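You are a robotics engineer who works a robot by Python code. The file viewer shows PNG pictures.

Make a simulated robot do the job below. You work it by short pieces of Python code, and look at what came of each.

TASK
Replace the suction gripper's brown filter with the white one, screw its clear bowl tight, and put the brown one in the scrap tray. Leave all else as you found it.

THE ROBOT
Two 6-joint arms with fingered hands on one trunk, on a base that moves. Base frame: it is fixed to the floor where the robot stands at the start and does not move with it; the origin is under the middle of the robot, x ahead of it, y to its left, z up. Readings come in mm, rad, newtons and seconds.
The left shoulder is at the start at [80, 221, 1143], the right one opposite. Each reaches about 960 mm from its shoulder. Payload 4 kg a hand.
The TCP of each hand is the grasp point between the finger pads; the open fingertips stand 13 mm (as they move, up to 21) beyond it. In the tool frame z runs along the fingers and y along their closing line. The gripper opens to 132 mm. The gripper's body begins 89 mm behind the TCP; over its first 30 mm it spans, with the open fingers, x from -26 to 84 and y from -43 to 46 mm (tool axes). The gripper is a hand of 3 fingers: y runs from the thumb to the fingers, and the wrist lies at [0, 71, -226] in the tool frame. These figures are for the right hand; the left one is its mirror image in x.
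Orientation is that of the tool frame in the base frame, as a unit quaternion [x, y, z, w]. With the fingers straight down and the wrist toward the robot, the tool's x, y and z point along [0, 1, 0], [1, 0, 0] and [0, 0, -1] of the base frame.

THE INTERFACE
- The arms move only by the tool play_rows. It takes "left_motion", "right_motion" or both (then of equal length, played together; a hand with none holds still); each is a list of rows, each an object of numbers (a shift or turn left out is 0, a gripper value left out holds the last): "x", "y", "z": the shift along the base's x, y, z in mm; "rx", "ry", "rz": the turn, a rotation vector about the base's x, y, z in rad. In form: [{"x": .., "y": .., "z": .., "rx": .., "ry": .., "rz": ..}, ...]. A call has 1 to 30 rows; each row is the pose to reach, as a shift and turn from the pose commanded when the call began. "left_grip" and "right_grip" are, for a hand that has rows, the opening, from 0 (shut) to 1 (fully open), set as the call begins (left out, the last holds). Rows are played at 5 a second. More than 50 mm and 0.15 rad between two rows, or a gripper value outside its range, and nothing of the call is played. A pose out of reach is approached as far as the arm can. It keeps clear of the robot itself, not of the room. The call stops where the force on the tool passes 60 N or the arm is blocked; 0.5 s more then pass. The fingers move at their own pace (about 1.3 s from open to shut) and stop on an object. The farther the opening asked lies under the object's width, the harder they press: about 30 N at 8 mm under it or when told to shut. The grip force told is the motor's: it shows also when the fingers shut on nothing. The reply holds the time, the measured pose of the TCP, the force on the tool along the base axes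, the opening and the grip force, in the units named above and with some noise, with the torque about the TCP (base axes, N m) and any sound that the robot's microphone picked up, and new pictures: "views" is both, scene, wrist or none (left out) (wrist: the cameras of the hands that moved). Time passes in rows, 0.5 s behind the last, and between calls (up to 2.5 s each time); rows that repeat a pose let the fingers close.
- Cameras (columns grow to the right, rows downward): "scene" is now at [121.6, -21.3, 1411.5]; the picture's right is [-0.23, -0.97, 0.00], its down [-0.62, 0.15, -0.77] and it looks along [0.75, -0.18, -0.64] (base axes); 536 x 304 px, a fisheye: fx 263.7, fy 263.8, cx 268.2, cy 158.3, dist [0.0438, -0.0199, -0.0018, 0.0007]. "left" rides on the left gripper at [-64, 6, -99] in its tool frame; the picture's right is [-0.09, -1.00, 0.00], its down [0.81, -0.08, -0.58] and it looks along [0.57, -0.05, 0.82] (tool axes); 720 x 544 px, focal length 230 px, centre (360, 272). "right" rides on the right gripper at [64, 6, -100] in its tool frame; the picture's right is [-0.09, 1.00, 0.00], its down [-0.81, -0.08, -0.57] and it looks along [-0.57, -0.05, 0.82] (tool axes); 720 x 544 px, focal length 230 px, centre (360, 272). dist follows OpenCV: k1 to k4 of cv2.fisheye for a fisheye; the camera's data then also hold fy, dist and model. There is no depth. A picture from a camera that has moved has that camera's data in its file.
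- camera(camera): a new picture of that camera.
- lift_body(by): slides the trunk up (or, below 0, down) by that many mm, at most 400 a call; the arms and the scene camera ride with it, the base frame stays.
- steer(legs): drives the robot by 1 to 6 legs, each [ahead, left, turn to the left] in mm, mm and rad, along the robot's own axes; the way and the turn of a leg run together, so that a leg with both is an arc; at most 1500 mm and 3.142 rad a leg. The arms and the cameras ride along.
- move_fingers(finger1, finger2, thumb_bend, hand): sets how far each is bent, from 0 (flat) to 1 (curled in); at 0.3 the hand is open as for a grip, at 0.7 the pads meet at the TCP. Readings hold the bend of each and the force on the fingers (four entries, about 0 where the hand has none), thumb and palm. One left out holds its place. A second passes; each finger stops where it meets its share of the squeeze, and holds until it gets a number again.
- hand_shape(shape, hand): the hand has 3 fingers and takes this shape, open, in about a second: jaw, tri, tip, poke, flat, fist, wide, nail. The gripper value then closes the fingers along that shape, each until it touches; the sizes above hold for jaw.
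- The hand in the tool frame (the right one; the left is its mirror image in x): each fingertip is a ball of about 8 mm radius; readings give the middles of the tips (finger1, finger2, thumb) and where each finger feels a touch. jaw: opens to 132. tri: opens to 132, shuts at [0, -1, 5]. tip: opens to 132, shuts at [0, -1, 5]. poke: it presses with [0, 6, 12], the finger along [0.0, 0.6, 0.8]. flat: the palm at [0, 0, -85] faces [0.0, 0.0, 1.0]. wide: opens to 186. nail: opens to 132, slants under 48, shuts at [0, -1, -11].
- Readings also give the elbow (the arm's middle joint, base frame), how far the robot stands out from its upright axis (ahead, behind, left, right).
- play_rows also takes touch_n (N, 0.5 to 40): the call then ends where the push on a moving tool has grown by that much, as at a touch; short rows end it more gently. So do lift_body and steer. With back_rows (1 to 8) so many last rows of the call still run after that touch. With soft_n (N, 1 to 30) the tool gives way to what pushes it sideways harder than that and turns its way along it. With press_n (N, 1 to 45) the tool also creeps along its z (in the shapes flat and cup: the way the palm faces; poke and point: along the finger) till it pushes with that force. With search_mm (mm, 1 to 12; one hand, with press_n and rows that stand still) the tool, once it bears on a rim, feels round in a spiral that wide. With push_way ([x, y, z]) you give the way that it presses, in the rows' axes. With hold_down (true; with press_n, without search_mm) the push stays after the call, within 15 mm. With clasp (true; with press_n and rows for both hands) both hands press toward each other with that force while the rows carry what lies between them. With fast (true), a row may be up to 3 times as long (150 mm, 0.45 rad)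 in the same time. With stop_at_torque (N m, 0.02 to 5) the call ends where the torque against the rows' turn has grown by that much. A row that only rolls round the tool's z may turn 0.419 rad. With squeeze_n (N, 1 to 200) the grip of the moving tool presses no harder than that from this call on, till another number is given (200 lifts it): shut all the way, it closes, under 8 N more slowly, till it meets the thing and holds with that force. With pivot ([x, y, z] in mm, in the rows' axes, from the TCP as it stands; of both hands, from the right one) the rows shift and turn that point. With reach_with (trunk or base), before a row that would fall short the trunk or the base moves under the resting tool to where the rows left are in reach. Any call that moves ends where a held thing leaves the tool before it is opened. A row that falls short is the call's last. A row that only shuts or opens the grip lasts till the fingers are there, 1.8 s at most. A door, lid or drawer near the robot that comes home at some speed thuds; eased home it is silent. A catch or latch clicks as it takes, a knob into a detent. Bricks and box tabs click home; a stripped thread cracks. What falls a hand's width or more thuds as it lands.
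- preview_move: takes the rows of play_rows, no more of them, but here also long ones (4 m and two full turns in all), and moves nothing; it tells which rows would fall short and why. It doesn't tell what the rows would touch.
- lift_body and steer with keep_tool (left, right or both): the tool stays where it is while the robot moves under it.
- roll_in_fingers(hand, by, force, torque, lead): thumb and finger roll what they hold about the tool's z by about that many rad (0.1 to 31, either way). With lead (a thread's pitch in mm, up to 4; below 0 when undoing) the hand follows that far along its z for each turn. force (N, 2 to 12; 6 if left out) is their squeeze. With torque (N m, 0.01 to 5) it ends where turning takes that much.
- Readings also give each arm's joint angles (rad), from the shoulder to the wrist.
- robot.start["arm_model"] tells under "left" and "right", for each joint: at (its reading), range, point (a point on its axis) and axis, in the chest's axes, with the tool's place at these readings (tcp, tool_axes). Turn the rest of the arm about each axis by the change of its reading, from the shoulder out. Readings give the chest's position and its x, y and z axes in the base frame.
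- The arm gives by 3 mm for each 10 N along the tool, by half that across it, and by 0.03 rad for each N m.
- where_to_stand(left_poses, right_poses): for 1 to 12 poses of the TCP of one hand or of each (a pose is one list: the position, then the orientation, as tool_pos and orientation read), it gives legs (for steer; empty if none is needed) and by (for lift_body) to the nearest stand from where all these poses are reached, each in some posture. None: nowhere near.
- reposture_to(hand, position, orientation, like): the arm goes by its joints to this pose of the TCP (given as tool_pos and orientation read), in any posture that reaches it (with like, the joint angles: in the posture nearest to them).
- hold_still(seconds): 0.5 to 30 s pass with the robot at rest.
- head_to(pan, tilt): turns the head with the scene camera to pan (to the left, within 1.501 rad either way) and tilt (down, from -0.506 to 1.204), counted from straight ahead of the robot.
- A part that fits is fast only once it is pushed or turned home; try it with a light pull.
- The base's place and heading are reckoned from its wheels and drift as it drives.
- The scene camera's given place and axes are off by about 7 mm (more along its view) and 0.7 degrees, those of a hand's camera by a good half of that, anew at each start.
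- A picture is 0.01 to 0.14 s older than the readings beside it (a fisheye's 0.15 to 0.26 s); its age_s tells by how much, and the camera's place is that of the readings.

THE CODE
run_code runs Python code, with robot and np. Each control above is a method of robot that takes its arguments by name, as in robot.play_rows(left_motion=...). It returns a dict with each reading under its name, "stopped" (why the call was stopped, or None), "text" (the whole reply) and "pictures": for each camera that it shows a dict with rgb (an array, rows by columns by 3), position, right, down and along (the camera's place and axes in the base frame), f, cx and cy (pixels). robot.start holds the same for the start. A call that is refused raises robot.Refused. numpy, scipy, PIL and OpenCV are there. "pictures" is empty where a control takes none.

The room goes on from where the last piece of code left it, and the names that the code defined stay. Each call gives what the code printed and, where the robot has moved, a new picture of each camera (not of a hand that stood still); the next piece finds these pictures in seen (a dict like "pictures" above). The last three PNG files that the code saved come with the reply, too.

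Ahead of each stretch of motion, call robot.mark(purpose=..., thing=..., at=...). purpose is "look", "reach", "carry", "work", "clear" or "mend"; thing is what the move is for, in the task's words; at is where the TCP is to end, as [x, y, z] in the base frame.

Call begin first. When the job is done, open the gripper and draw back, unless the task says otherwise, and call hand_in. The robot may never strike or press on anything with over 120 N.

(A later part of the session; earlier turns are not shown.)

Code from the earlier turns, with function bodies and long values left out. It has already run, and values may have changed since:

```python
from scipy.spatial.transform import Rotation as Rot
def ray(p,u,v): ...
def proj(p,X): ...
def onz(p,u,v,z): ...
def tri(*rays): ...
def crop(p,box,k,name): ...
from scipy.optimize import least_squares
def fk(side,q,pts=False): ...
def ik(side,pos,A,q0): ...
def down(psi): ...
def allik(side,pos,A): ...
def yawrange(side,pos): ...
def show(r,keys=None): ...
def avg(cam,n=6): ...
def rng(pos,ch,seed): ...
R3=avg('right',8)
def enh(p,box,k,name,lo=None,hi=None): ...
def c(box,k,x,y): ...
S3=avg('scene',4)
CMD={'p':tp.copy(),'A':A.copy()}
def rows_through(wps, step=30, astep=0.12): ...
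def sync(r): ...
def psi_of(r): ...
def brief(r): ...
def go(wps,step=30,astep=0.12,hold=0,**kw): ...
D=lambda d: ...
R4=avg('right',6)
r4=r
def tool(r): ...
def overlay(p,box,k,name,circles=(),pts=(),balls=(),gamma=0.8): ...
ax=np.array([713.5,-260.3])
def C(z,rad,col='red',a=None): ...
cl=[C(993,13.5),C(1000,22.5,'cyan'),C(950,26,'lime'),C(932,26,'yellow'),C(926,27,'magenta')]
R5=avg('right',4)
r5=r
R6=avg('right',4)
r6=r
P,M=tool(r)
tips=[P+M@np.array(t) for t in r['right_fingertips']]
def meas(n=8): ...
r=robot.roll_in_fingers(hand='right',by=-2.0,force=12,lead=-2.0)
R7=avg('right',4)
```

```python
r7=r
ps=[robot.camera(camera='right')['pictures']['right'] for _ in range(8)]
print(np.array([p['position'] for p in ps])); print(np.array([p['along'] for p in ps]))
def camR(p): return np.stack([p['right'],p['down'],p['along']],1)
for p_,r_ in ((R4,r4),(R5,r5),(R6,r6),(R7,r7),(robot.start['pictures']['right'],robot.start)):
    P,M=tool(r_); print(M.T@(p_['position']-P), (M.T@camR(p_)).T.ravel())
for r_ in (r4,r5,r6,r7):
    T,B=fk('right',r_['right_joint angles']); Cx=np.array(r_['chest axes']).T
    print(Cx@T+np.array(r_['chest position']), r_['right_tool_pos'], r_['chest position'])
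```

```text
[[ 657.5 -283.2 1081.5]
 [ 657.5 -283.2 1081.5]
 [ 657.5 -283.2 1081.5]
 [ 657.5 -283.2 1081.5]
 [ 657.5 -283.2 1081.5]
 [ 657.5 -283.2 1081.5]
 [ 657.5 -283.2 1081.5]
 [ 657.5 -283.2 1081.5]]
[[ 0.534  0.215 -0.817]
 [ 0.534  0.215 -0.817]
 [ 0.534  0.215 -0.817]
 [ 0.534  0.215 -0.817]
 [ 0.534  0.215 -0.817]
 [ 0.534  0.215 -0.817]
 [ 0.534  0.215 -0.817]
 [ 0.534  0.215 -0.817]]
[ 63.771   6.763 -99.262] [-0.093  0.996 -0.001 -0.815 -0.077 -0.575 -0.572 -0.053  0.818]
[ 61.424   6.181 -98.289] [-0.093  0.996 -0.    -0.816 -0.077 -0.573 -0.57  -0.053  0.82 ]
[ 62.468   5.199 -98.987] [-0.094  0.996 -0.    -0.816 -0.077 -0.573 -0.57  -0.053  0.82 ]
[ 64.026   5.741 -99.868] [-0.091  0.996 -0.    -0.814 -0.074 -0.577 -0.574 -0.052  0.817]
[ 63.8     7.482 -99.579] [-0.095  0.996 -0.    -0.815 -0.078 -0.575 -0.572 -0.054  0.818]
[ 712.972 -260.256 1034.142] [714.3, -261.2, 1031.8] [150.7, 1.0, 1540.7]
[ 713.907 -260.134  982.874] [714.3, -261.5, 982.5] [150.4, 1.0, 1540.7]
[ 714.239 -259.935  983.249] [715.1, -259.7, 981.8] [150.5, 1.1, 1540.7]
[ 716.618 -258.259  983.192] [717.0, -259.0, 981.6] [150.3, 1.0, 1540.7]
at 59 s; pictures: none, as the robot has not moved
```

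```python
MC=Rot.from_matrix([ (tool(r_)[1].T@camR(p_)) for p_,r_ in ((R4,r4),(R5,r5),(R6,r6),(R7,r7),(robot.start['pictures']['right'],robot.start))]).mean().as_matrix()
PC=np.array([63.6,6.2,-99.6])
def tcp_cam(p=None):
    if p is None: p=robot.camera(camera='right')['pictures']['right']
    M=Rot.from_matrix(camR(p)).as_matrix()@MC.T
    return np.array(p['position'])-M@PC,M
def yaw(M): return np.degrees(np.arctan2(M[1,1],M[0,1]))
for p_ in (R3,R4,R5,R6,R7):
    P,M=tcp_cam(p_); print(P,yaw(M),M[:,2])
def csync():
    CMD['p'],CMD['A']=tcp_cam()
def centre(tips):
    t=np.array(tips)[:,:2]; A_=2*(t[1:]-t[0]); b_=(t[1:]**2).sum(1)-(t[0]**2).sum()
    cc=np.linalg.solve(A_,b_); return cc,np.linalg.norm(t[0]-cc)
LOG=[]
def line(r,tag=''):
    p=robot.camera(camera='right')['pictures']['right']; P,M=tcp_cam(p)
    s=f"{tag} t={r['time']} stop={r['stopped']} P={P} psi={yaw(M):.1f} z={M[:,2]} F={r['right_force']} mF={r.get('right_mean force')} T={r['right_wrist_torque']} w={r['right_grip_width']} gf={r['right_grip_force']} ff={r['right_finger forces']}"
    if r['right_grip_force']>1:
        cc,rad=centre(r['right_fingertips']); s+=f" ctr={cc} R={rad:.1f} axis={(P+M@np.r_[cc,5])[:2]}"
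    for k in r:
        if not k.startswith(('left','right','chest','trunk','robot','stands','head','joints allow')) and k not in('text','pictures','stopped','time'): s+=f' | {k}: {r[k]}'
    print(s); LOG.append((tag,r,p)); return P,M
def play(wps,step=30,astep=0.14,pre=0,hold=0,tag='',**kw):
    rows,p,A_=rows_through(wps,step,astep); rows=[dict(x=0.,y=0.,z=0.)]*pre+rows+[rows[-1]]*hold
    r=robot.play_rows(right_motion=rows,**kw)
    P,M=line(r,tag)
    if r['stopped'] is None and 'soft_n' not in kw and 'search_mm' not in kw:
        CMD['p'],CMD['A']=p.copy(),A_
        if 'press_n' in kw: CMD['p'][2]=P[2]
    else: CMD['p'],CMD['A']=P,M
    return r
AX=np.array([717.2,-259.8])
csync()
robot.mark(purpose='work',thing='clear bowl of the suction gripper',at=[717,-260,983])
r=play([([*AX,982],D(67))],right_grip=0.43,tag='back')
r=play([(CMD['p'],None)],right_grip=0.0,squeeze_n=14,hold=1,tag='grip')
```

```text
[ 670.592 -276.155 1080.065] 120.17571644687678 [ 0.001  0.    -1.   ]
[ 713.956 -260.649 1031.494] 112.0156728290051 [-0.001 -0.001 -1.   ]
[ 716.168 -260.796  981.075] 112.00015716943527 [-0.001 -0.003 -1.   ]
[ 716.341 -260.282  981.061] 111.99408830964788 [-0.002 -0.003 -1.   ]
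[ 717.033 -259.403  982.036] 116.47678468555229 [-0.002  0.01  -1.   ]
back t=60.6 stop=None P=[ 717.814 -259.961  982.41 ] psi=67.0 z=[-0.001  0.001 -1.   ] F=[-0.3, 0.7, -0.3] mF=None T=[-0.01, 0.01, 0.01] w=56.5 gf=0.1 ff=[0.0, 0.1, 0.0, 0.0, 0.1, 0.0]
grip t=62.1 stop=None P=[ 717.328 -257.966  980.916] psi=67.2 z=[-0.004  0.002 -1.   ] F=[0.8, 0.2, -0.3] mF=[0.21, 0.0, 0.14] T=[0.0, -0.01, 0.03] w=38.8 gf=9.9 ff=[4.7, 4.1, 0.0, 0.0, 9.2, 0.1] ctr=[ 2.581 -0.571] R=29.1 axis=[ 714.709 -257.479]
at 62 s; pictures: scene, right
```

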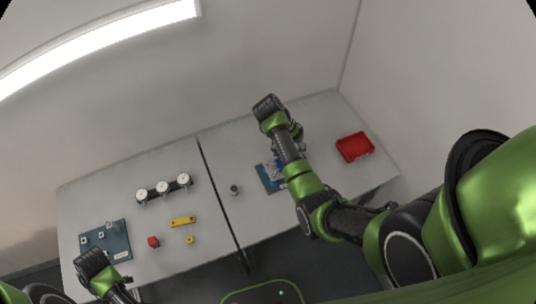

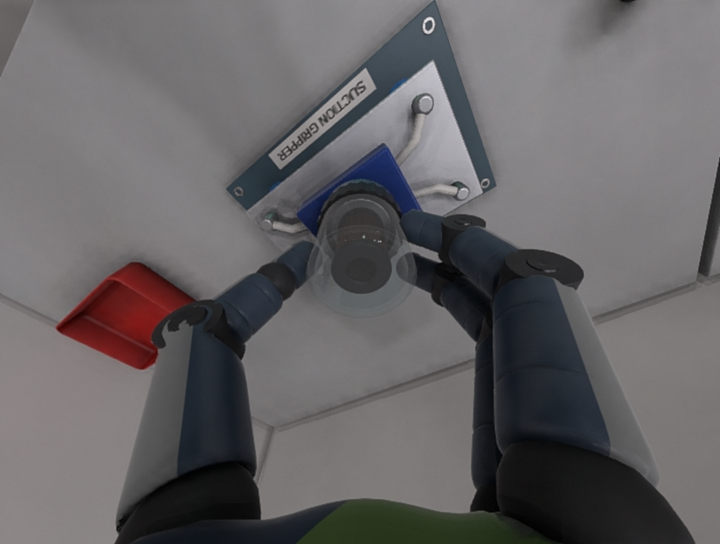

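```python
from scipy.ndimage import map_coordinates, gaussian_filter
def toolcam(p):
    q=dict(p); q['position']=PC.copy(); q['right'],q['down'],q['along']=MC[:,0],MC[:,1],MC[:,2]; return q
def fitcirc(p,c0,z,r0,angs,sign=0,w=3.0,fixr=None,it=3,chan=None):
    g=p['rgb'].astype(float); g=gaussian_filter(g.mean(2) if chan is None else g[...,chan],0.6)
    cc=np.array(c0,float); rr=r0
    for k in range(it):
        pts=[]
        for a in np.radians(angs):
            s=np.linspace(rr-w,rr+w,61); X=np.stack([cc[0]+s*np.cos(a),cc[1]+s*np.sin(a),0*s+z],1)
            uv=proj(p,X); v=map_coordinates(g,[uv[:,1],uv[:,0]],order=3); dv=np.gradient(v)
            i=np.argmax(np.abs(dv) if sign==0 else sign*dv); pts.append(X[i,:2])
        pts=np.array(pts)
        f=lambda x: np.linalg.norm(pts-x[:2],axis=1)-(x[2] if fixr is None else fixr)
        o=least_squares(f,[*cc,rr],loss='soft_l1',f_scale=0.2); cc=o.x[:2]; rr=o.x[2] if fixr is None else fixr
        w=max(1.5,w*0.6)
    return cc,rr,float(np.median(np.abs(o.fun)))
def ftool(p,ztool=-11,**k): return fitcirc(toolcam(p),(2,0),ztool,13.8,np.arange(75,286,7),sign=1,w=4,**k)
for p_ in (R5,R6,R7,LOG[-2][2],LOG[-1][2]): print(ftool(p_))
def turn(psi1,off,tag,dz=0,pre=0,astep=0.14,**kw):
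    # turn about the vertical through tool-frame point off
    p0,A0=CMD['p'].copy(),CMD['A'].copy(); ax_=p0+A0@np.r_[off,0]; psi0=yaw(A0)
    n=int(np.ceil(abs(np.radians(psi1-psi0))/astep)); w=[]
    for i in range(1,n+1):
        Ai=Rot.from_rotvec([0,0,np.radians(psi1-psi0)*i/n]).as_matrix()@A0
        w.append((ax_-Ai@np.r_[off,0]+[0,0,dz*i/n],Ai))
    return play(w,astep=0.5,pre=pre,tag=tag,**kw)
r=turn(149,(2.2,-0.5),'undo1',press_n=3,push_way=[0,0,1])
print(ftool(LOG[-1][2]))
```

```text
(array([-0.749,  1.991]), np.float64(14.177506149479292), 0.03284251796039861)
(array([-0.293,  1.455]), np.float64(14.208974044794916), 0.04275550771977166)
(array([2.257, 1.017]), np.float64(14.205314563222037), 0.051490136591437974)
(array([3.028, 0.754]), np.float64(14.160049867509224), 0.05067670823474124)
(array([2.768, 0.939]), np.float64(14.240895500244655), 0.04562047213319431)
undo1 t=64.9 stop=None P=[ 717.333 -257.513  982.936] psi=149.2 z=[-0.005 -0.006 -1.   ] F=[2.9, -1.5, -3.7] mF=None T=[0.02, 0.0, -0.03] w=38.2 gf=14.3 ff=[6.0, 5.7, 0.0, 0.0, 13.7, 0.1] ctr=[ 2.317 -0.63 ] R=29.0 axis=[ 716.665 -259.854]
(array([3.67 , 0.554]), np.float64(13.947570801401222), 0.1380191347293085)
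at 65 s; pictures: scene, right
```

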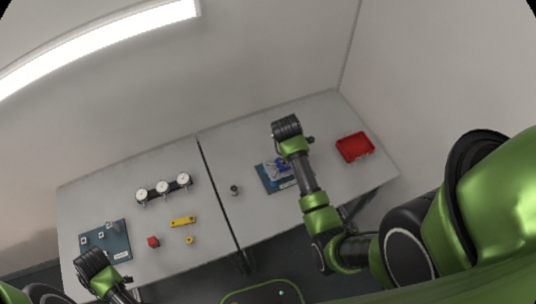

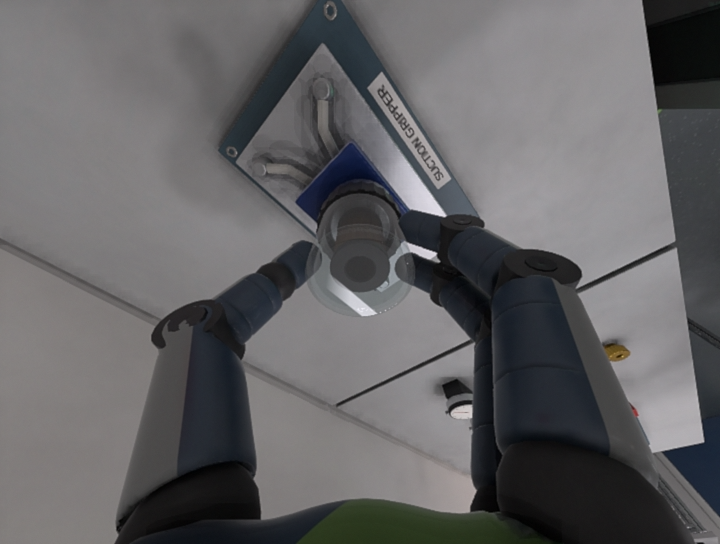

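```python
AX=np.array([715.6,-259.7])
def back(psi,tag,z=None,g=0.42):
    z=CMD['p'][2] if z is None else z
    return play([([*AX,z],D(psi))],pre=1,right_grip=g,tag=tag)
for i in range(2,5):
    r=back(67,f'back{i}',z=CMD['p'][2]-0.7)
    print('   ',ftool(LOG[-1][2]))
    z0=CMD['p'][2]
    r=turn(149,(0,0),f'undo{i}',pre=2,right_grip=0.0,squeeze_n=14,press_n=3,push_way=[0,0,1])
    print('   ',ftool(LOG[-1][2]))
    if r['stopped'] or CMD['p'][2]-z0>4.5 or np.hypot(*r['right_force'][:2])>8: break
enh(LOG[-1][2],(280,160,450,340),6,'r0.png')
```

```text
back2 t=69.5 stop=None P=[ 715.191 -259.392  982.888] psi=66.8 z=[-0.005  0.    -1.   ] F=[0.4, 0.2, -0.2] mF=None T=[0.0, -0.01, 0.01] w=55.4 gf=0.0 ff=[0.0, 0.0, 0.0, 0.1, 0.0, 0.0]
    (array([2.599, 1.683]), np.float64(13.891496078754592), 0.04187102289561473)
undo2 t=73.5 stop=None P=[ 717.245 -261.282  984.507] psi=149.3 z=[-0.003 -0.005 -1.   ] F=[2.3, -1.4, -2.6] mF=None T=[-0.01, 0.01, -0.06] w=38.9 gf=13.7 ff=[5.8, 6.3, 0.1, 0.0, 13.8, 0.1] ctr=[-0.383  0.769] R=28.8 axis=[ 716.762 -260.586]
    (array([2.889, 1.697]), np.float64(13.761350534273696), 0.14162292409182164)
back3 t=77.2 stop=None P=[ 715.539 -259.01   984.317] psi=67.1 z=[ 0.002  0.003 -1.   ] F=[0.0, -0.2, 0.2] mF=None T=[0.01, 0.02, -0.02] w=55.3 gf=0.1 ff=[0.1, 0.0, 0.0, 0.1, 0.1, 0.0]
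    (array([2.224, 1.355]), np.float64(13.822776034934169), 0.05028379931809468)
undo3 t=81.5 stop=None P=[ 716.972 -260.784  985.407] psi=149.2 z=[-0.003 -0.001 -1.   ] F=[1.1, -3.7, -4.2] mF=None T=[0.0, -0.02, -0.01] w=37.9 gf=13.6 ff=[5.5, 6.1, 0.0, 0.0, 14.5, 0.0] ctr=[-2.258  0.522] R=28.4 axis=[ 717.664 -258.584]
    (array([2.921, 1.362]), np.float64(13.574709794055739), 0.1000388770522509)
back4 t=86.2 stop=None P=[ 715.339 -259.974  984.586] psi=67.0 z=[-0.003  0.002 -1.   ] F=[-0.7, -0.5, -0.5] mF=None T=[0.01, 0.0, 0.02] w=54.7 gf=0.0 ff=[0.0, 0.0, 0.0, 0.1, 0.0, 0.0]
    (array([3.278, 1.873]), np.float64(13.685515074920508), 0.04197881802096681)
undo4 t=90.3 stop=None P=[ 718.313 -260.774  985.649] psi=148.9 z=[-0.003 -0.002 -1.   ] F=[1.3, -1.5, -2.9] mF=None T=[-0.01, 0.01, -0.03] w=39.1 gf=14.1 ff=[6.0, 6.2, 0.1, 0.0, 14.2, 0.1] ctr=[0.274 0.902] R=28.2 axis=[ 717.382 -260.554]
    (array([3.816, 1.948]), np.float64(13.610349189323433), 0.05354587879933881)
at 90 s; pictures: scene, right, r0.png
```

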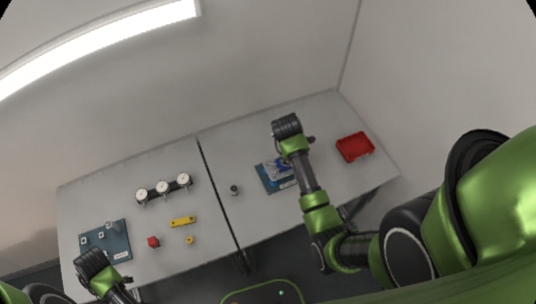

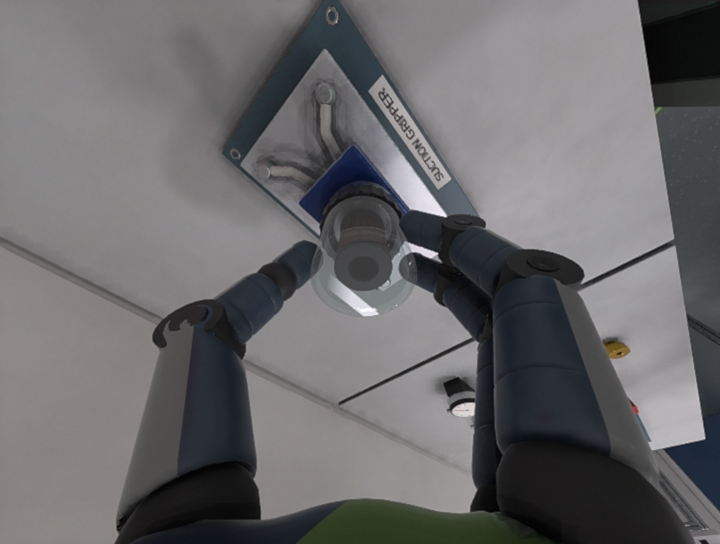

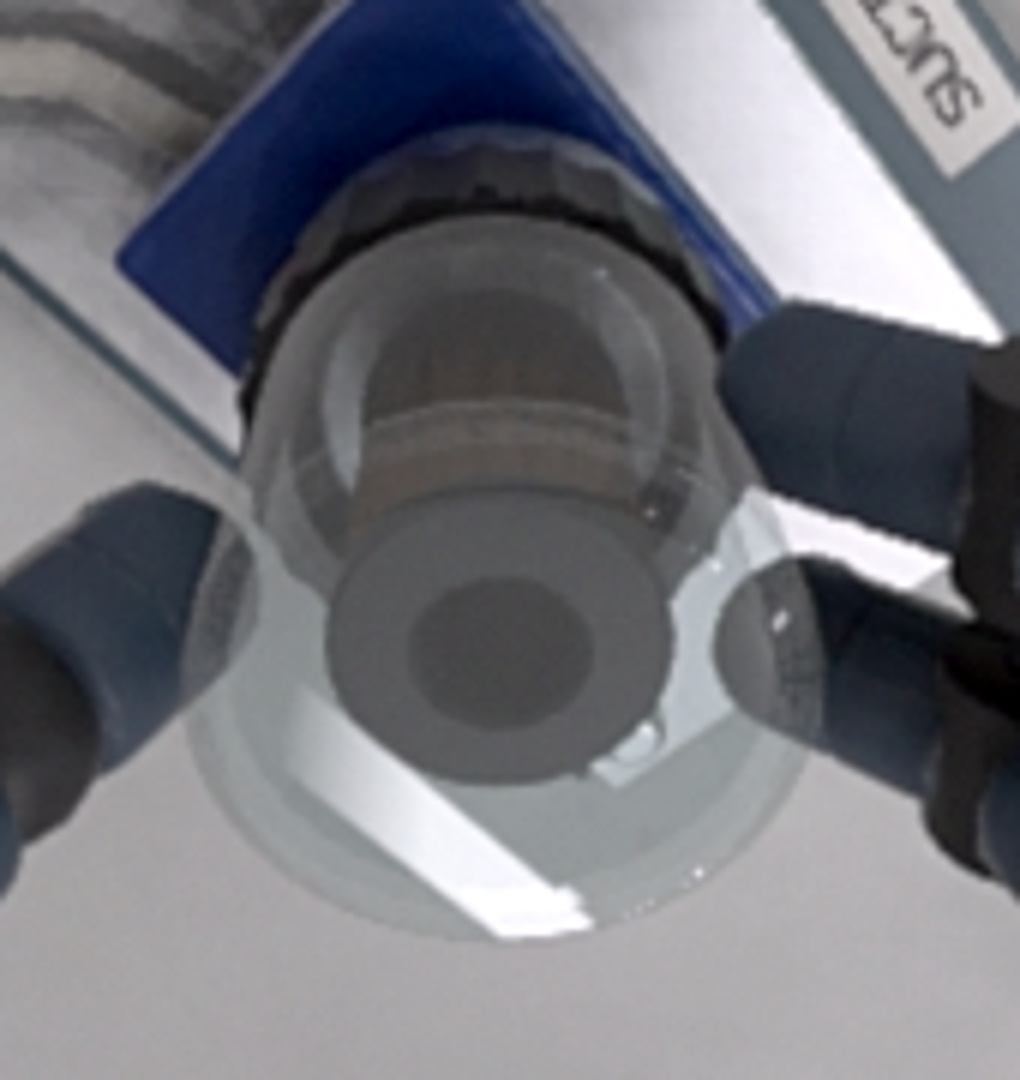

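```python
AX=np.array([715.9,-260.0])
for i in range(5,11):
    r=back(67,f'back{i}',z=CMD['p'][2]-0.7)
    print('   ',ftool(LOG[-1][2]))
    z0=CMD['p'][2]
    r=turn(149,(0,0),f'undo{i}',pre=2,right_grip=0.0,squeeze_n=14,press_n=3,push_way=[0,0,1])
    if r['stopped'] or CMD['p'][2]-z0>4.0 or np.hypot(*r['right_force'][:2])>8 or r['right_force'][2]>-1.5: break
enh(LOG[-1][2],(280,130,450,340),5,'r0.png')
```

```text
back5 t=94.0 stop=None P=[ 716.06  -259.616  986.992] psi=67.1 z=[ 0.002  0.    -1.   ] F=[-0.2, 0.1, -0.1] mF=None T=[0.01, 0.04, 0.0] w=55.4 gf=0.0 ff=[0.1, 0.0, 0.1, 0.1, 0.0, 0.0]
    (array([5.401, 1.796]), np.float64(13.305031255957054), 0.04649172771498655)
undo5 t=98.2 stop=None P=[ 717.074 -259.57   988.218] psi=149.2 z=[-0.003  0.001 -1.   ] F=[3.3, 0.5, -2.8] mF=None T=[0.01, -0.04, -0.06] w=36.8 gf=14.0 ff=[5.7, 7.1, 0.0, 0.0, 14.2, 0.0] ctr=[ 0.307 -0.001] R=28.3 axis=[ 716.903 -259.832]
back6 t=102.3 stop=None P=[ 715.564 -259.805  989.334] psi=67.0 z=[-0.002  0.002 -1.   ] F=[0.7, 0.3, -0.3] mF=None T=[0.01, -0.01, -0.03] w=54.7 gf=0.0 ff=[0.1, 0.2, 0.0, 0.0, 0.0, 0.0]
    (array([6.963, 2.142]), np.float64(12.882366930812394), 0.02941364746582842)
undo6 t=106.4 stop=None P=[ 716.493 -259.097  989.836] psi=149.0 z=[-0.007  0.002 -1.   ] F=[4.2, 1.8, -3.8] mF=None T=[-0.01, 0.0, -0.05] w=38.7 gf=13.9 ff=[5.5, 6.6, 0.1, 0.1, 13.5, 0.0] ctr=[-2.189  0.227] R=28.4 axis=[ 717.391 -257.095]
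back7 t=110.5 stop=None P=[ 716.079 -259.549  991.195] psi=67.0 z=[ 0.001  0.003 -1.   ] F=[-0.1, -0.5, 0.2] mF=None T=[0.01, 0.01, -0.02] w=55.1 gf=0.1 ff=[0.1, 0.0, 0.0, 0.1, 0.0, 0.0]
    (array([-2.786, -0.268]), np.float64(12.907739318520141), 0.6662370883845306)
undo7 t=114.6 stop=None P=[ 718.296 -260.207  993.949] psi=149.1 z=[-0.    -0.007 -1.   ] F=[3.9, -1.2, -2.5] mF=None T=[0.0, 0.02, -0.08] w=37.6 gf=13.7 ff=[4.9, 6.0, 0.0, 0.0, 13.7, 0.0] ctr=[-0.229  0.835] R=28.3 axis=[ 717.696 -259.615]
at 115 s; pictures: scene, right, r0.png
```

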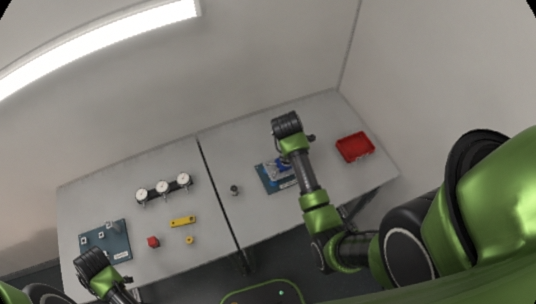

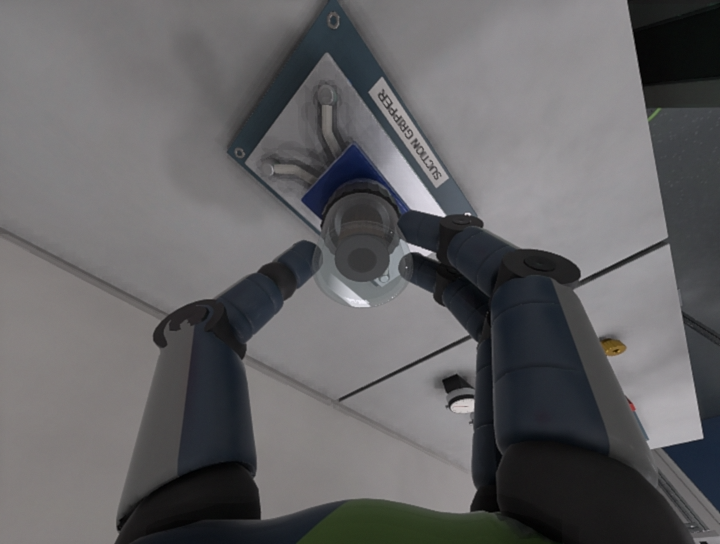

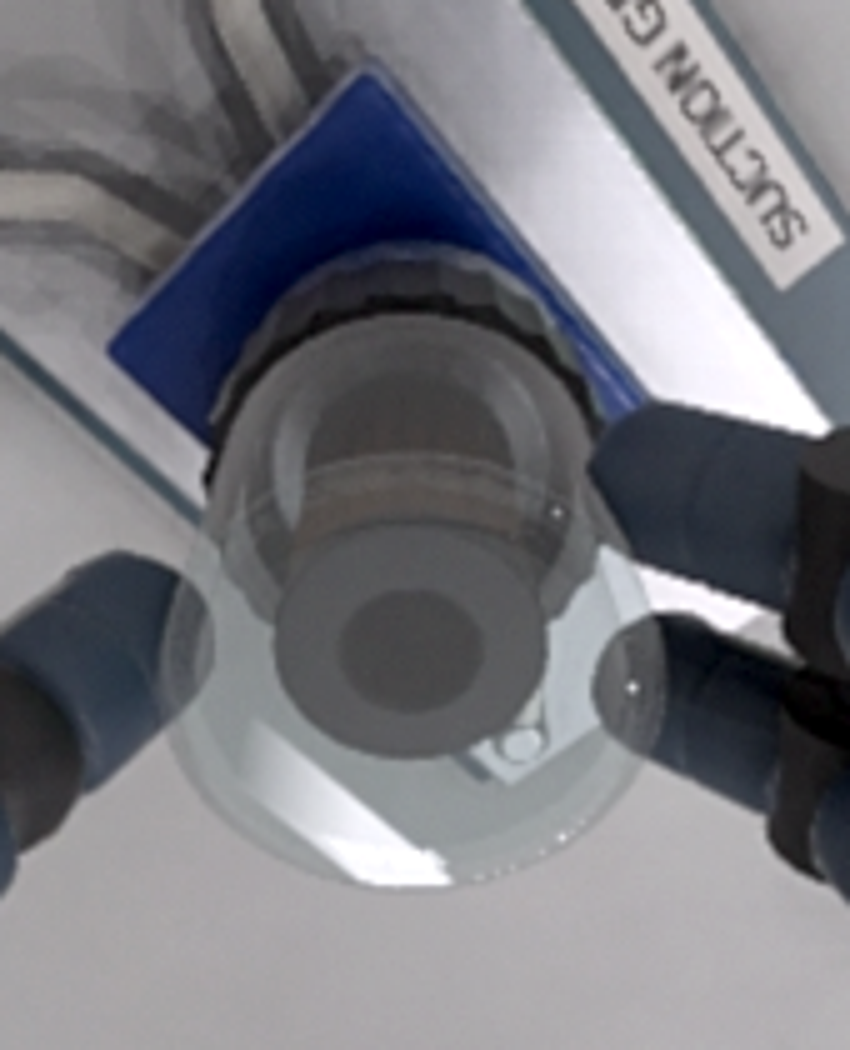

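```python
AX=np.array([716.1,-260.0])
for i in range(8,14):
    CMD['p'][2]+=1.3
    r=back(67,f'back{i}',z=984+0.45*(i-8))
    z0=tcp_cam()[0][2]
    r=turn(149,(0,0),f'undo{i}',pre=2,right_grip=0.0,squeeze_n=14,press_n=3,push_way=[0,0,1])
    if r['stopped'] or CMD['p'][2]-z0>4.5 or np.hypot(*r['right_force'][:2])>8 or r['right_force'][2]>-1.5: break
enh(LOG[-1][2],(280,130,450,340),5,'r0.png')
```

```text
back8 t=118.3 stop=None P=[ 716.568 -258.912  983.208] psi=67.2 z=[ 0.     0.001 -1.   ] F=[-0.3, -0.6, 0.1] mF=None T=[0.02, 0.0, 0.01] w=54.9 gf=0.1 ff=[0.0, 0.0, 0.0, 0.0, 0.0, 0.0]
undo8 t=122.4 stop=None P=[ 718.001 -260.36   985.262] psi=149.1 z=[-0.007 -0.005 -1.   ] F=[2.5, -0.2, -2.5] mF=None T=[0.01, 0.03, -0.05] w=37.2 gf=13.7 ff=[5.9, 7.0, 0.0, 0.0, 14.0, 0.0] ctr=[-0.111 -0.298] R=28.8 axis=[ 718.278 -260.445]
back9 t=126.5 stop=None P=[ 716.053 -259.906  985.647] psi=67.1 z=[-0.004  0.001 -1.   ] F=[0.0, 0.0, 1.0] mF=None T=[0.03, 0.01, 0.05] w=55.0 gf=0.1 ff=[0.0, 0.1, 0.0, 0.0, 0.1, 0.0]
undo9 t=130.6 stop=None P=[ 717.846 -260.367  987.28 ] psi=149.1 z=[-0.006 -0.002 -1.   ] F=[3.2, 0.5, -3.0] mF=None T=[0.01, 0.01, -0.03] w=36.7 gf=13.7 ff=[4.8, 7.7, 0.0, 0.0, 13.7, 0.0] ctr=[-2.101  0.885] R=28.8 axis=[ 718.134 -258.119]
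back10 t=134.8 stop=None P=[ 715.363 -259.831  983.903] psi=67.1 z=[-0.002 -0.    -1.   ] F=[0.8, -0.1, -0.3] mF=None T=[-0.02, 0.01, 0.0] w=55.6 gf=0.1 ff=[0.1, 0.1, 0.0, 0.1, 0.1, 0.0]
undo10 t=139.3 stop=None P=[ 717.941 -261.432  985.701] psi=149.2 z=[-0.001  0.001 -1.   ] F=[3.4, 2.4, -3.7] mF=None T=[0.0, -0.02, -0.04] w=38.4 gf=13.4 ff=[5.7, 6.4, 0.1, 0.0, 13.9, 0.1] ctr=[-1.242  0.372] R=28.4 axis=[ 718.251 -260.17 ]
back11 t=143.5 stop=None P=[ 715.322 -259.971  986.156] psi=66.9 z=[-0.     0.004 -1.   ] F=[-0.7, 0.0, 0.1] mF=None T=[-0.06, 0.0, -0.01] w=55.0 gf=0.0 ff=[0.0, 0.0, 0.0, 0.0, 0.0, 0.0]
undo11 t=147.9 stop=None P=[ 717.744 -260.911  986.741] psi=149.2 z=[-0.005 -0.006 -1.   ] F=[3.8, -1.1, -2.1] mF=None T=[-0.05, -0.03, -0.04] w=37.9 gf=14.0 ff=[5.8, 5.8, 0.0, 0.0, 14.7, 0.0] ctr=[-0.758  0.547] R=28.7 axis=[ 717.64  -260.008]
back12 t=152.0 stop=None P=[ 715.224 -261.244  987.141] psi=67.1 z=[ 0.001 -0.002 -1.   ] F=[-0.8, -0.1, 0.2] mF=None T=[0.02, 0.04, -0.01] w=54.6 gf=0.1 ff=[0.1, 0.0, 0.0, 0.0, 0.0, 0.0]
undo12 t=156.4 stop=None P=[ 717.035 -260.699  988.943] psi=149.0 z=[-0.006 -0.004 -1.   ] F=[0.1, 1.0, -0.2] mF=None T=[-0.03, -0.01, 0.05] w=37.3 gf=14.0 ff=[7.2, 7.1, 0.0, 0.0, 13.5, 0.0] ctr=[-1.676  1.313] R=28.3 axis=[ 716.741 -258.609]
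at 156 s; pictures: scene, right, r0.png
```

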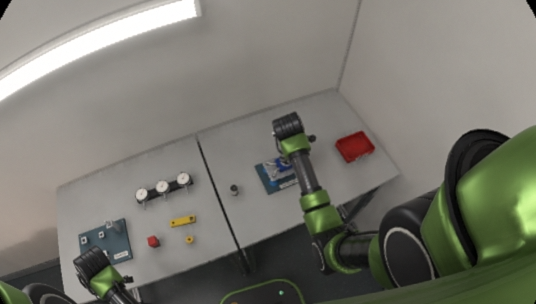

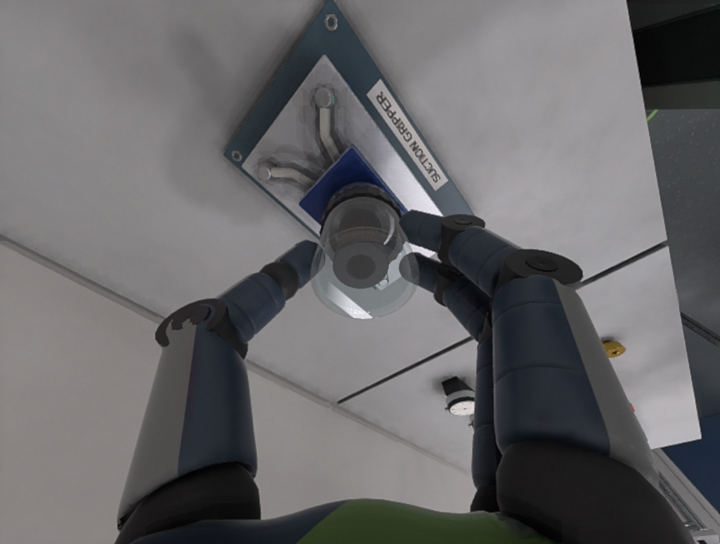

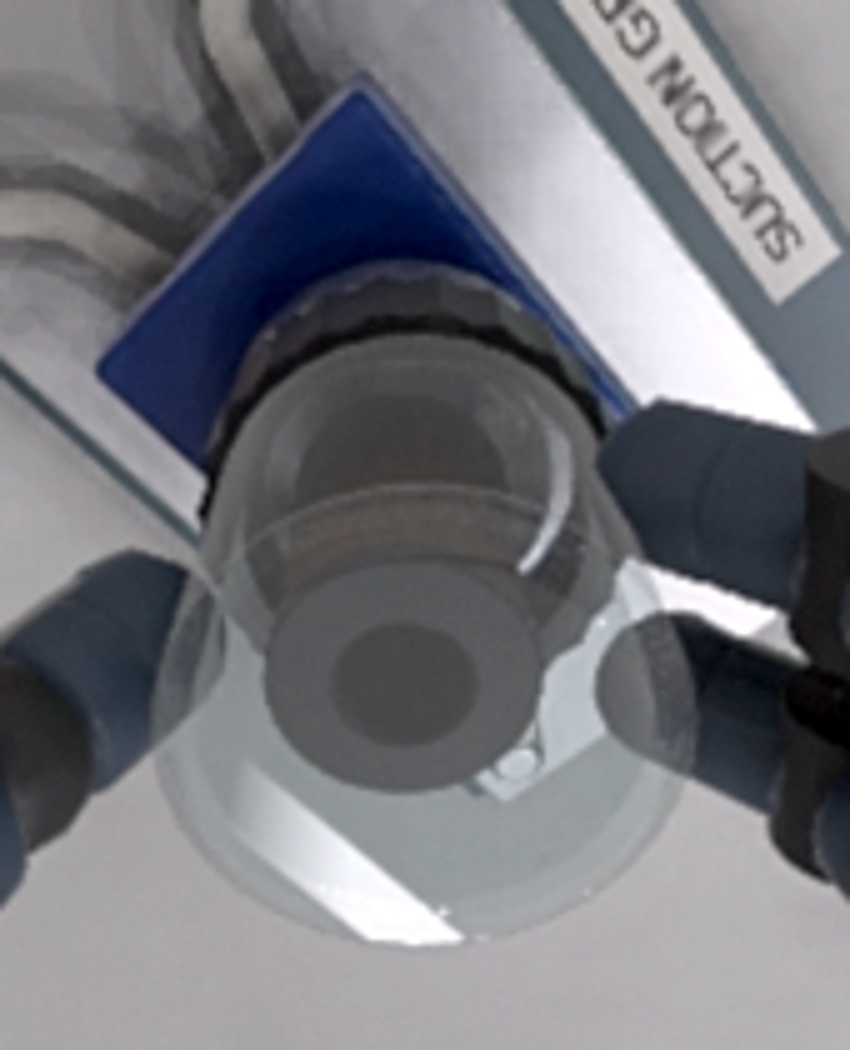

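```python
robot.mark(purpose='carry',thing='clear bowl',at=[590,-110,897])
p0=CMD['p'].copy()
r=play([(p0+[0,0,20],None,7),(p0+[0,0,76],None,20)],touch_n=4,tag='lift')
R8=avg('right',4); enh(R8,(270,110,460,340),5,'r0.png')
```

```text
lift t=159.8 stop=None P=[ 715.53  -260.893 1065.12 ] psi=148.9 z=[-0.005 -0.004 -1.   ] F=[-0.6, 0.1, -1.4] mF=None T=[0.0, 0.0, 0.04] w=37.3 gf=13.9 ff=[7.3, 7.2, 0.0, 0.0, 13.2, 0.0] ctr=[-1.676  1.313] R=28.3 axis=[ 715.245 -258.798]
at 160 s; pictures: scene, right, r0.png
```

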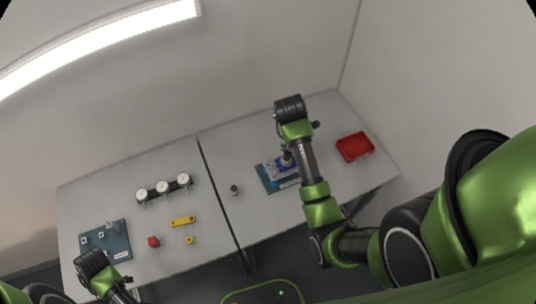

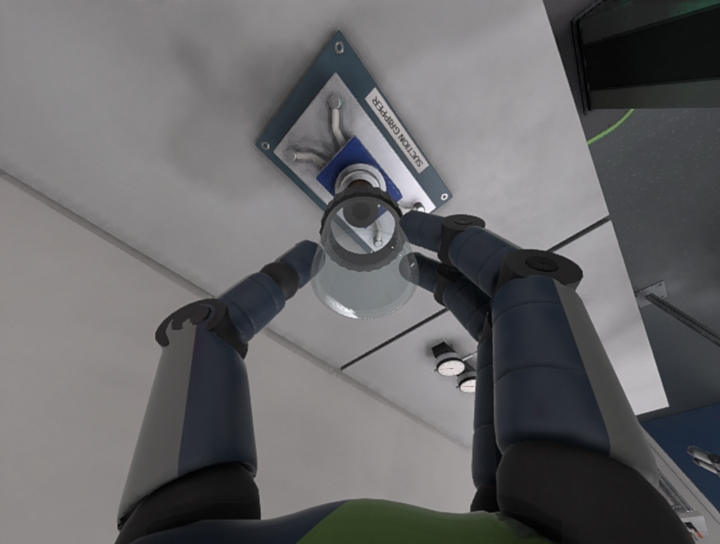

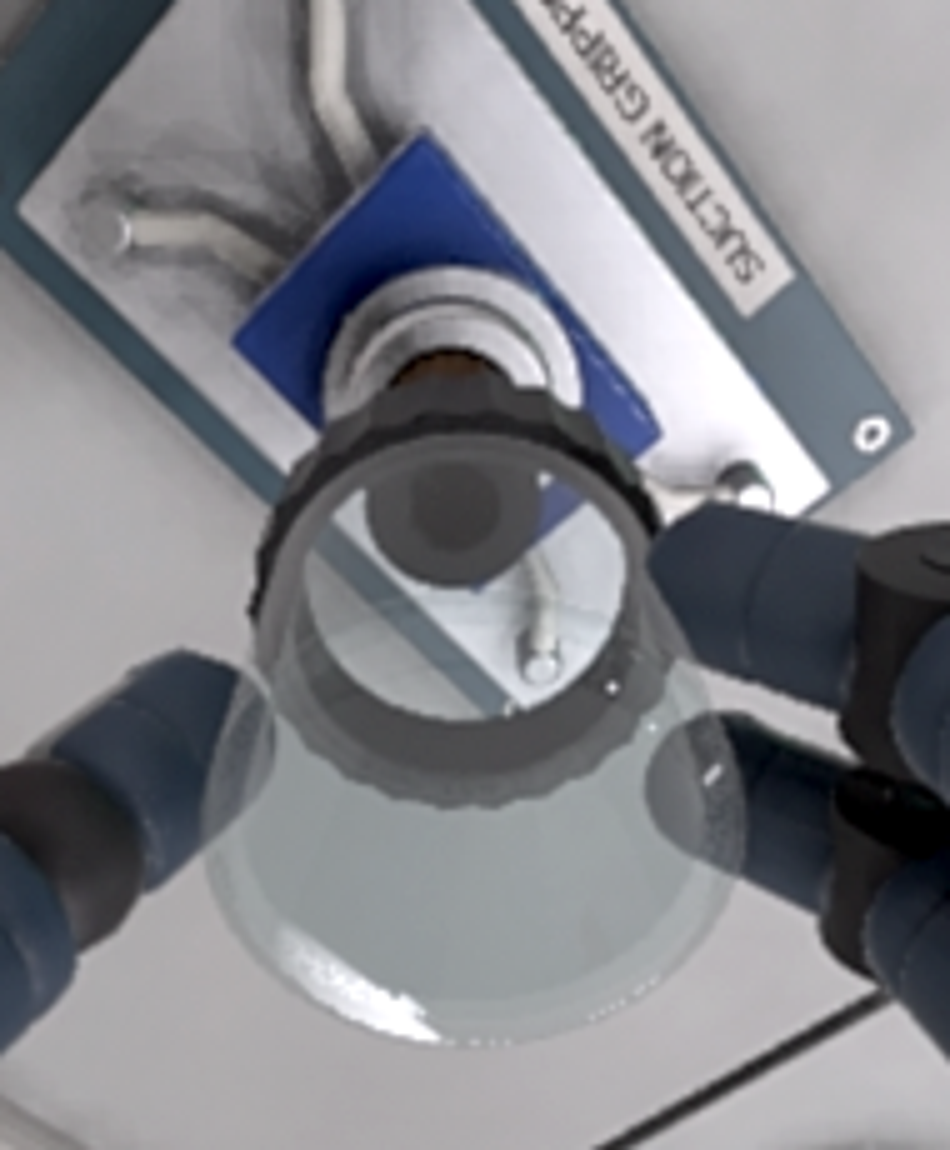

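```python
PK=np.array([588.,-108.])
r=play([([680,-217,1064],D(146)),([625,-152,1020],D(140)),([595,-116,965],D(136)),([*PK,922],D(135))],step=30,tag='carry')
R9=avg('right',3)
r=play([([*PK,884],None)],step=4,touch_n=2.5,tag='down')
R10=avg('right',4)
```

```text
carry t=162.6 stop=None P=[ 587.468 -108.472  922.839] psi=135.3 z=[-0.003  0.002 -1.   ] F=[-0.3, 0.4, 0.2] mF=None T=[0.03, 0.01, 0.0] w=37.2 gf=14.2 ff=[7.1, 7.3, 0.1, 0.0, 13.1, 0.1] ctr=[-1.676  1.313] R=28.3 axis=[ 587.7   -106.346]
down t=165.2 stop=stopped in row 10 (right hand): the force on the tool changed by as much as was asked; the commanded pose now lies on the row's line, as far along as the tool got P=[ 587.337 -108.381  890.313] psi=135.3 z=[-0.004  0.003 -1.   ] F=[0.3, -0.3, 0.5] mF=None T=[-0.02, 0.0, 0.04] w=37.3 gf=14.8 ff=[7.6, 7.7, 0.0, 0.0, 13.9, 0.1] ctr=[-1.676  1.313] R=28.3 axis=[ 587.563 -106.251] | stopped in row 10 (right hand): the force on the tool changed by as much as was asked; the commanded pose now lies on the row's line, as far along as the tool got
at 165 s; pictures: scene, right
```

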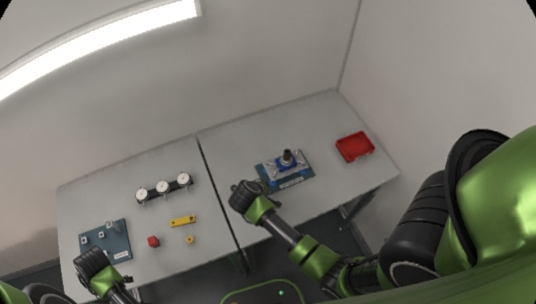

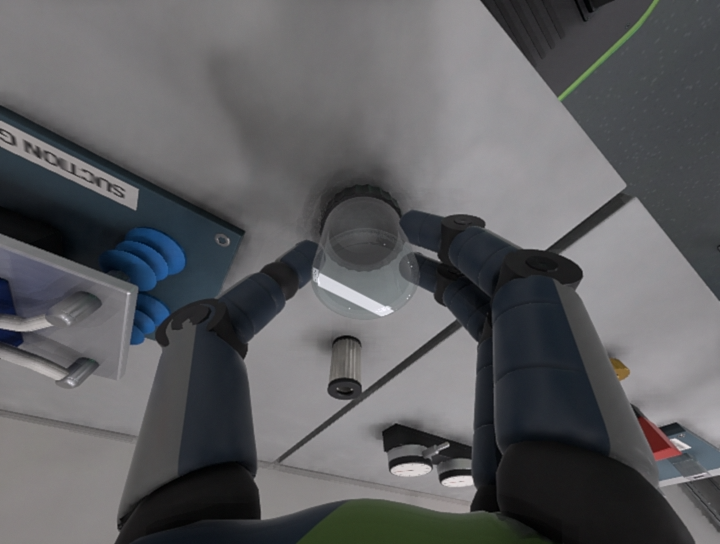

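```python
PKP,PKA=CMD['p'].copy(),CMD['A'].copy()
robot.mark(purpose='clear',thing='clear bowl',at=[588,-108,945])
r=play([(PKP+[0,0,55],None)],step=25,pre=2,right_grip=0.46,tag='release')
R11=avg('right',4)
robot.mark(purpose='reach',thing='brown filter',at=[716,-260,983])
r=play([([600,-122,990],D(131)),([640,-170,1028],D(124)),([690,-229,1036],D(118)),([716.4,-260.2,1026],D(115))],step=30,right_grip=0.36,tag='over')
R12=avg('right',6); enh(R12,(300,150,430,290),7,'r0.png'); enh(R10,(310,320,380,410),10,'r1.png'); crop(R11,(260,130,460,360),4,'r2.png')
```

```text
release t=167.5 stop=None P=[ 586.34  -109.025  945.096] psi=135.3 z=[-0.004  0.002 -1.   ] F=[-0.9, -0.1, 0.0] mF=None T=[0.01, 0.01, -0.01] w=60.2 gf=0.0 ff=[0.1, 0.0, 0.1, 0.0, 0.1, 0.0]
over t=170.1 stop=None P=[ 717.848 -260.662 1024.948] psi=115.1 z=[-0.001  0.    -1.   ] F=[0.0, -0.1, 1.1] mF=None T=[0.0, 0.01, 0.01] w=48.5 gf=0.0 ff=[0.1, 0.1, 0.1, 0.1, 0.0, 0.0]
at 170 s; pictures: scene, right, r0.png, r1.png, r2.png
```

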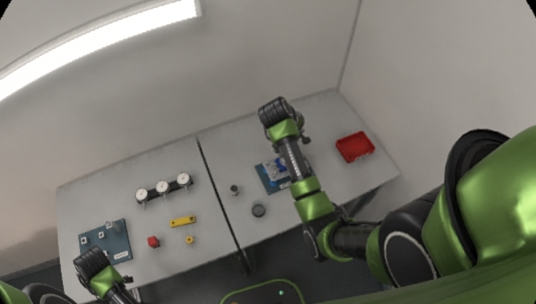

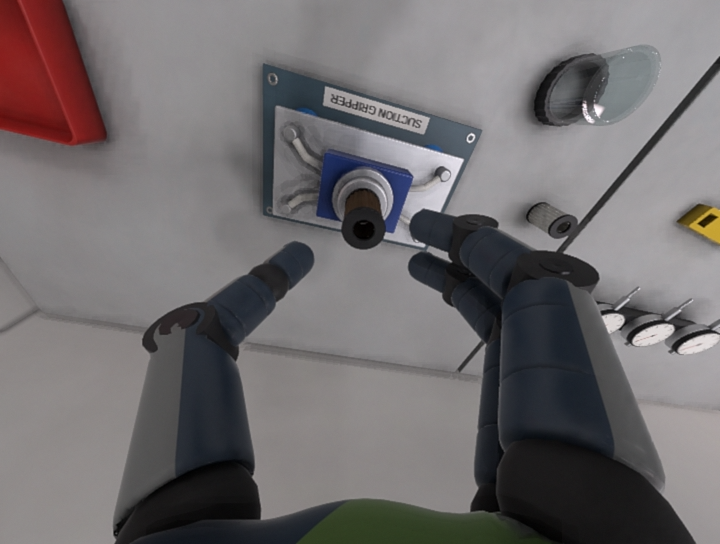

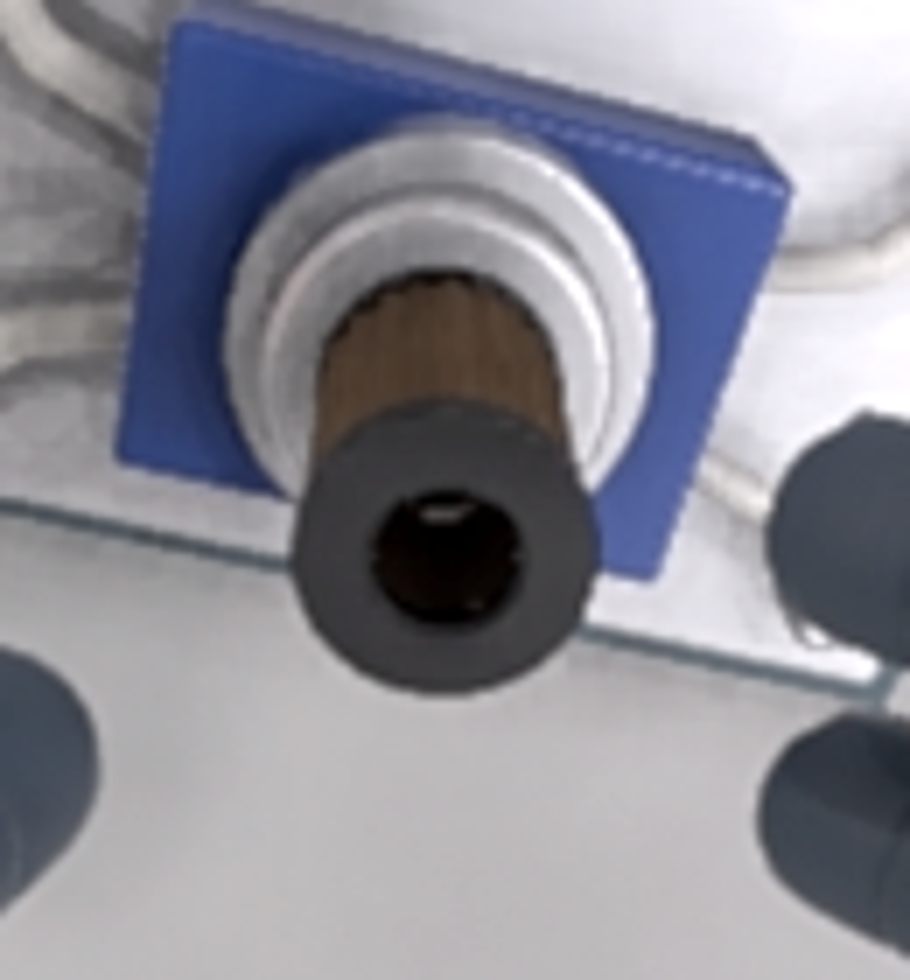

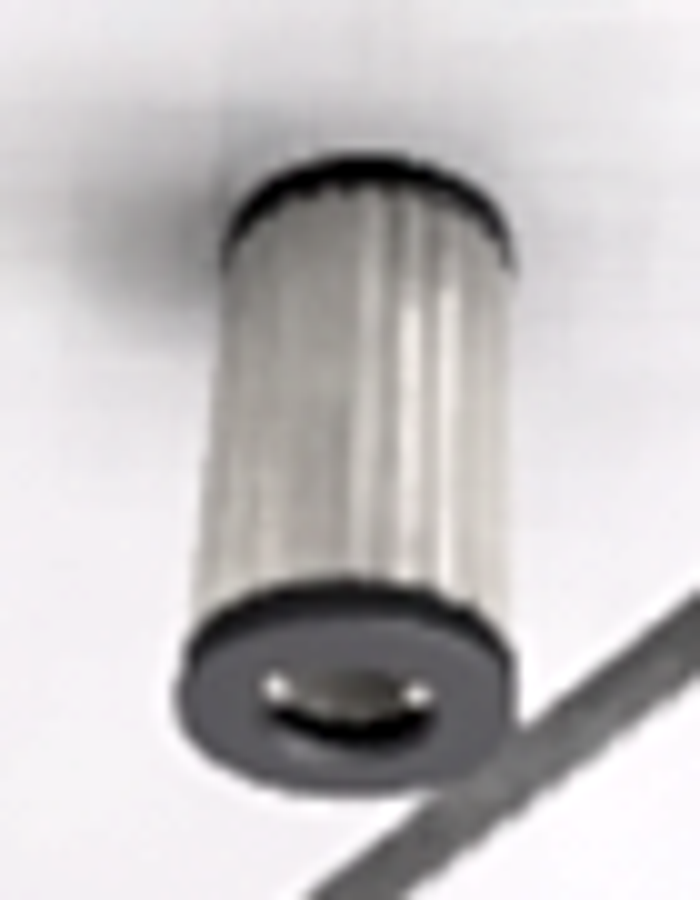

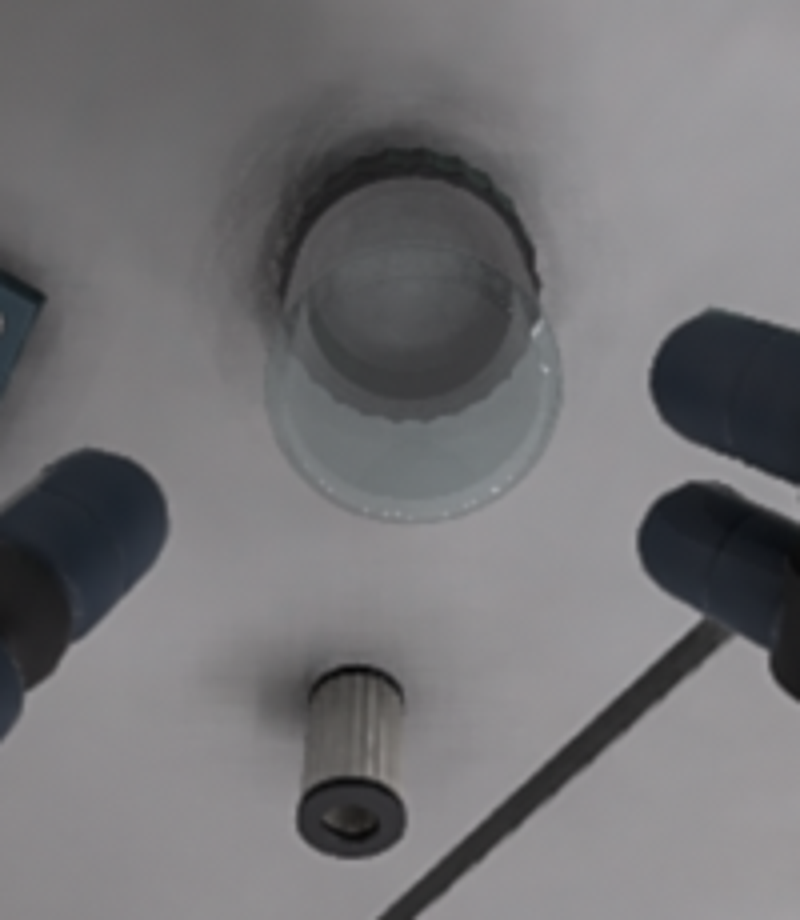

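```python
full=np.arange(70,291,7)
for zt in (989,991,993,995):
    o=[]
    for p_,ztcp in ((R12,1025.3),(R4,1031.6),(R5,981.6),(R6,981.5)):
        o.append(fitcirc(toolcam(p_),(1,1),ztcp-zt,13.9,full,sign=1,w=3))
    print(zt,[(x[0].round(2).tolist(),round(x[1],2)) for x in o])
# white filter top centre
w10=c((310,320),10,347,703); w11=c((260,130),4,351,821)
crop(R12,(515,190,590,250),12,'r0.png'); crop(R4,(515,180,590,240),12,'r1.png')
print(tri(ray(R10,*w10),ray(R11,*w11),ray(R12,563.5,226),ray(R4,563,216.5)))
print('white bottom near edge',onz(R10,*c((310,320),10,368,153),848))
for n,(u,v) in dict(a=(335.5,144),b=(347.5,162),c=(375,148),d=(361.5,130.5)).items(): print(n,onz(S3,u,v,880))
p67=LOG[1][2]
for (u,v) in ((57,329),(137,262),(150,368)): print(onz(p67,u,v,880))
for (u,v) in ((140,163),(128,47)): print(onz(R3,u,v,880))
```

```text
989 [([1.49, 2.43], np.float64(14.19)), ([-1.72, 1.32], np.float64(14.27)), ([3.66, 1.96], np.float64(14.71)), ([3.66, 2.02], np.float64(14.64))]
991 [([2.4, 2.49], np.float64(13.97)), ([-0.8, 1.39], np.float64(14.07)), ([-1.91, 1.92], np.float64(14.45)), ([-1.34, 1.38], np.float64(14.46))]
993 [([3.32, 2.54], np.float64(13.76)), ([0.12, 1.46], np.float64(13.87)), ([-0.47, 2.01], np.float64(14.13)), ([0.11, 1.49], np.float64(14.14))]
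995 [([4.22, 2.6], np.float64(13.55)), ([1.03, 1.54], np.float64(13.67)), ([0.99, 2.11], np.float64(13.81)), ([1.55, 1.59], np.float64(13.81))]
(array([678.697, -46.998, 898.794]), [0.49195319943030413, 0.6586679745757779, 0.22240312016888183, 0.37757150827771746])
white bottom near edge [677.225 -49.154 848.   ]
a [ 787.215 -493.152  880.   ]
b [ 688.54  -502.976  880.   ]
c [ 715.252 -658.884  880.   ]
d [ 820.683 -645.875  880.   ]
[ 679.188 -678.589  880.   ]
[ 664.675 -490.482  880.   ]
[ 790.2   -653.516  880.   ]
[ 769.365 -519.72   880.   ]
[ 659.853 -521.997  880.   ]
at 170 s; pictures: r0.png, r1.png
```

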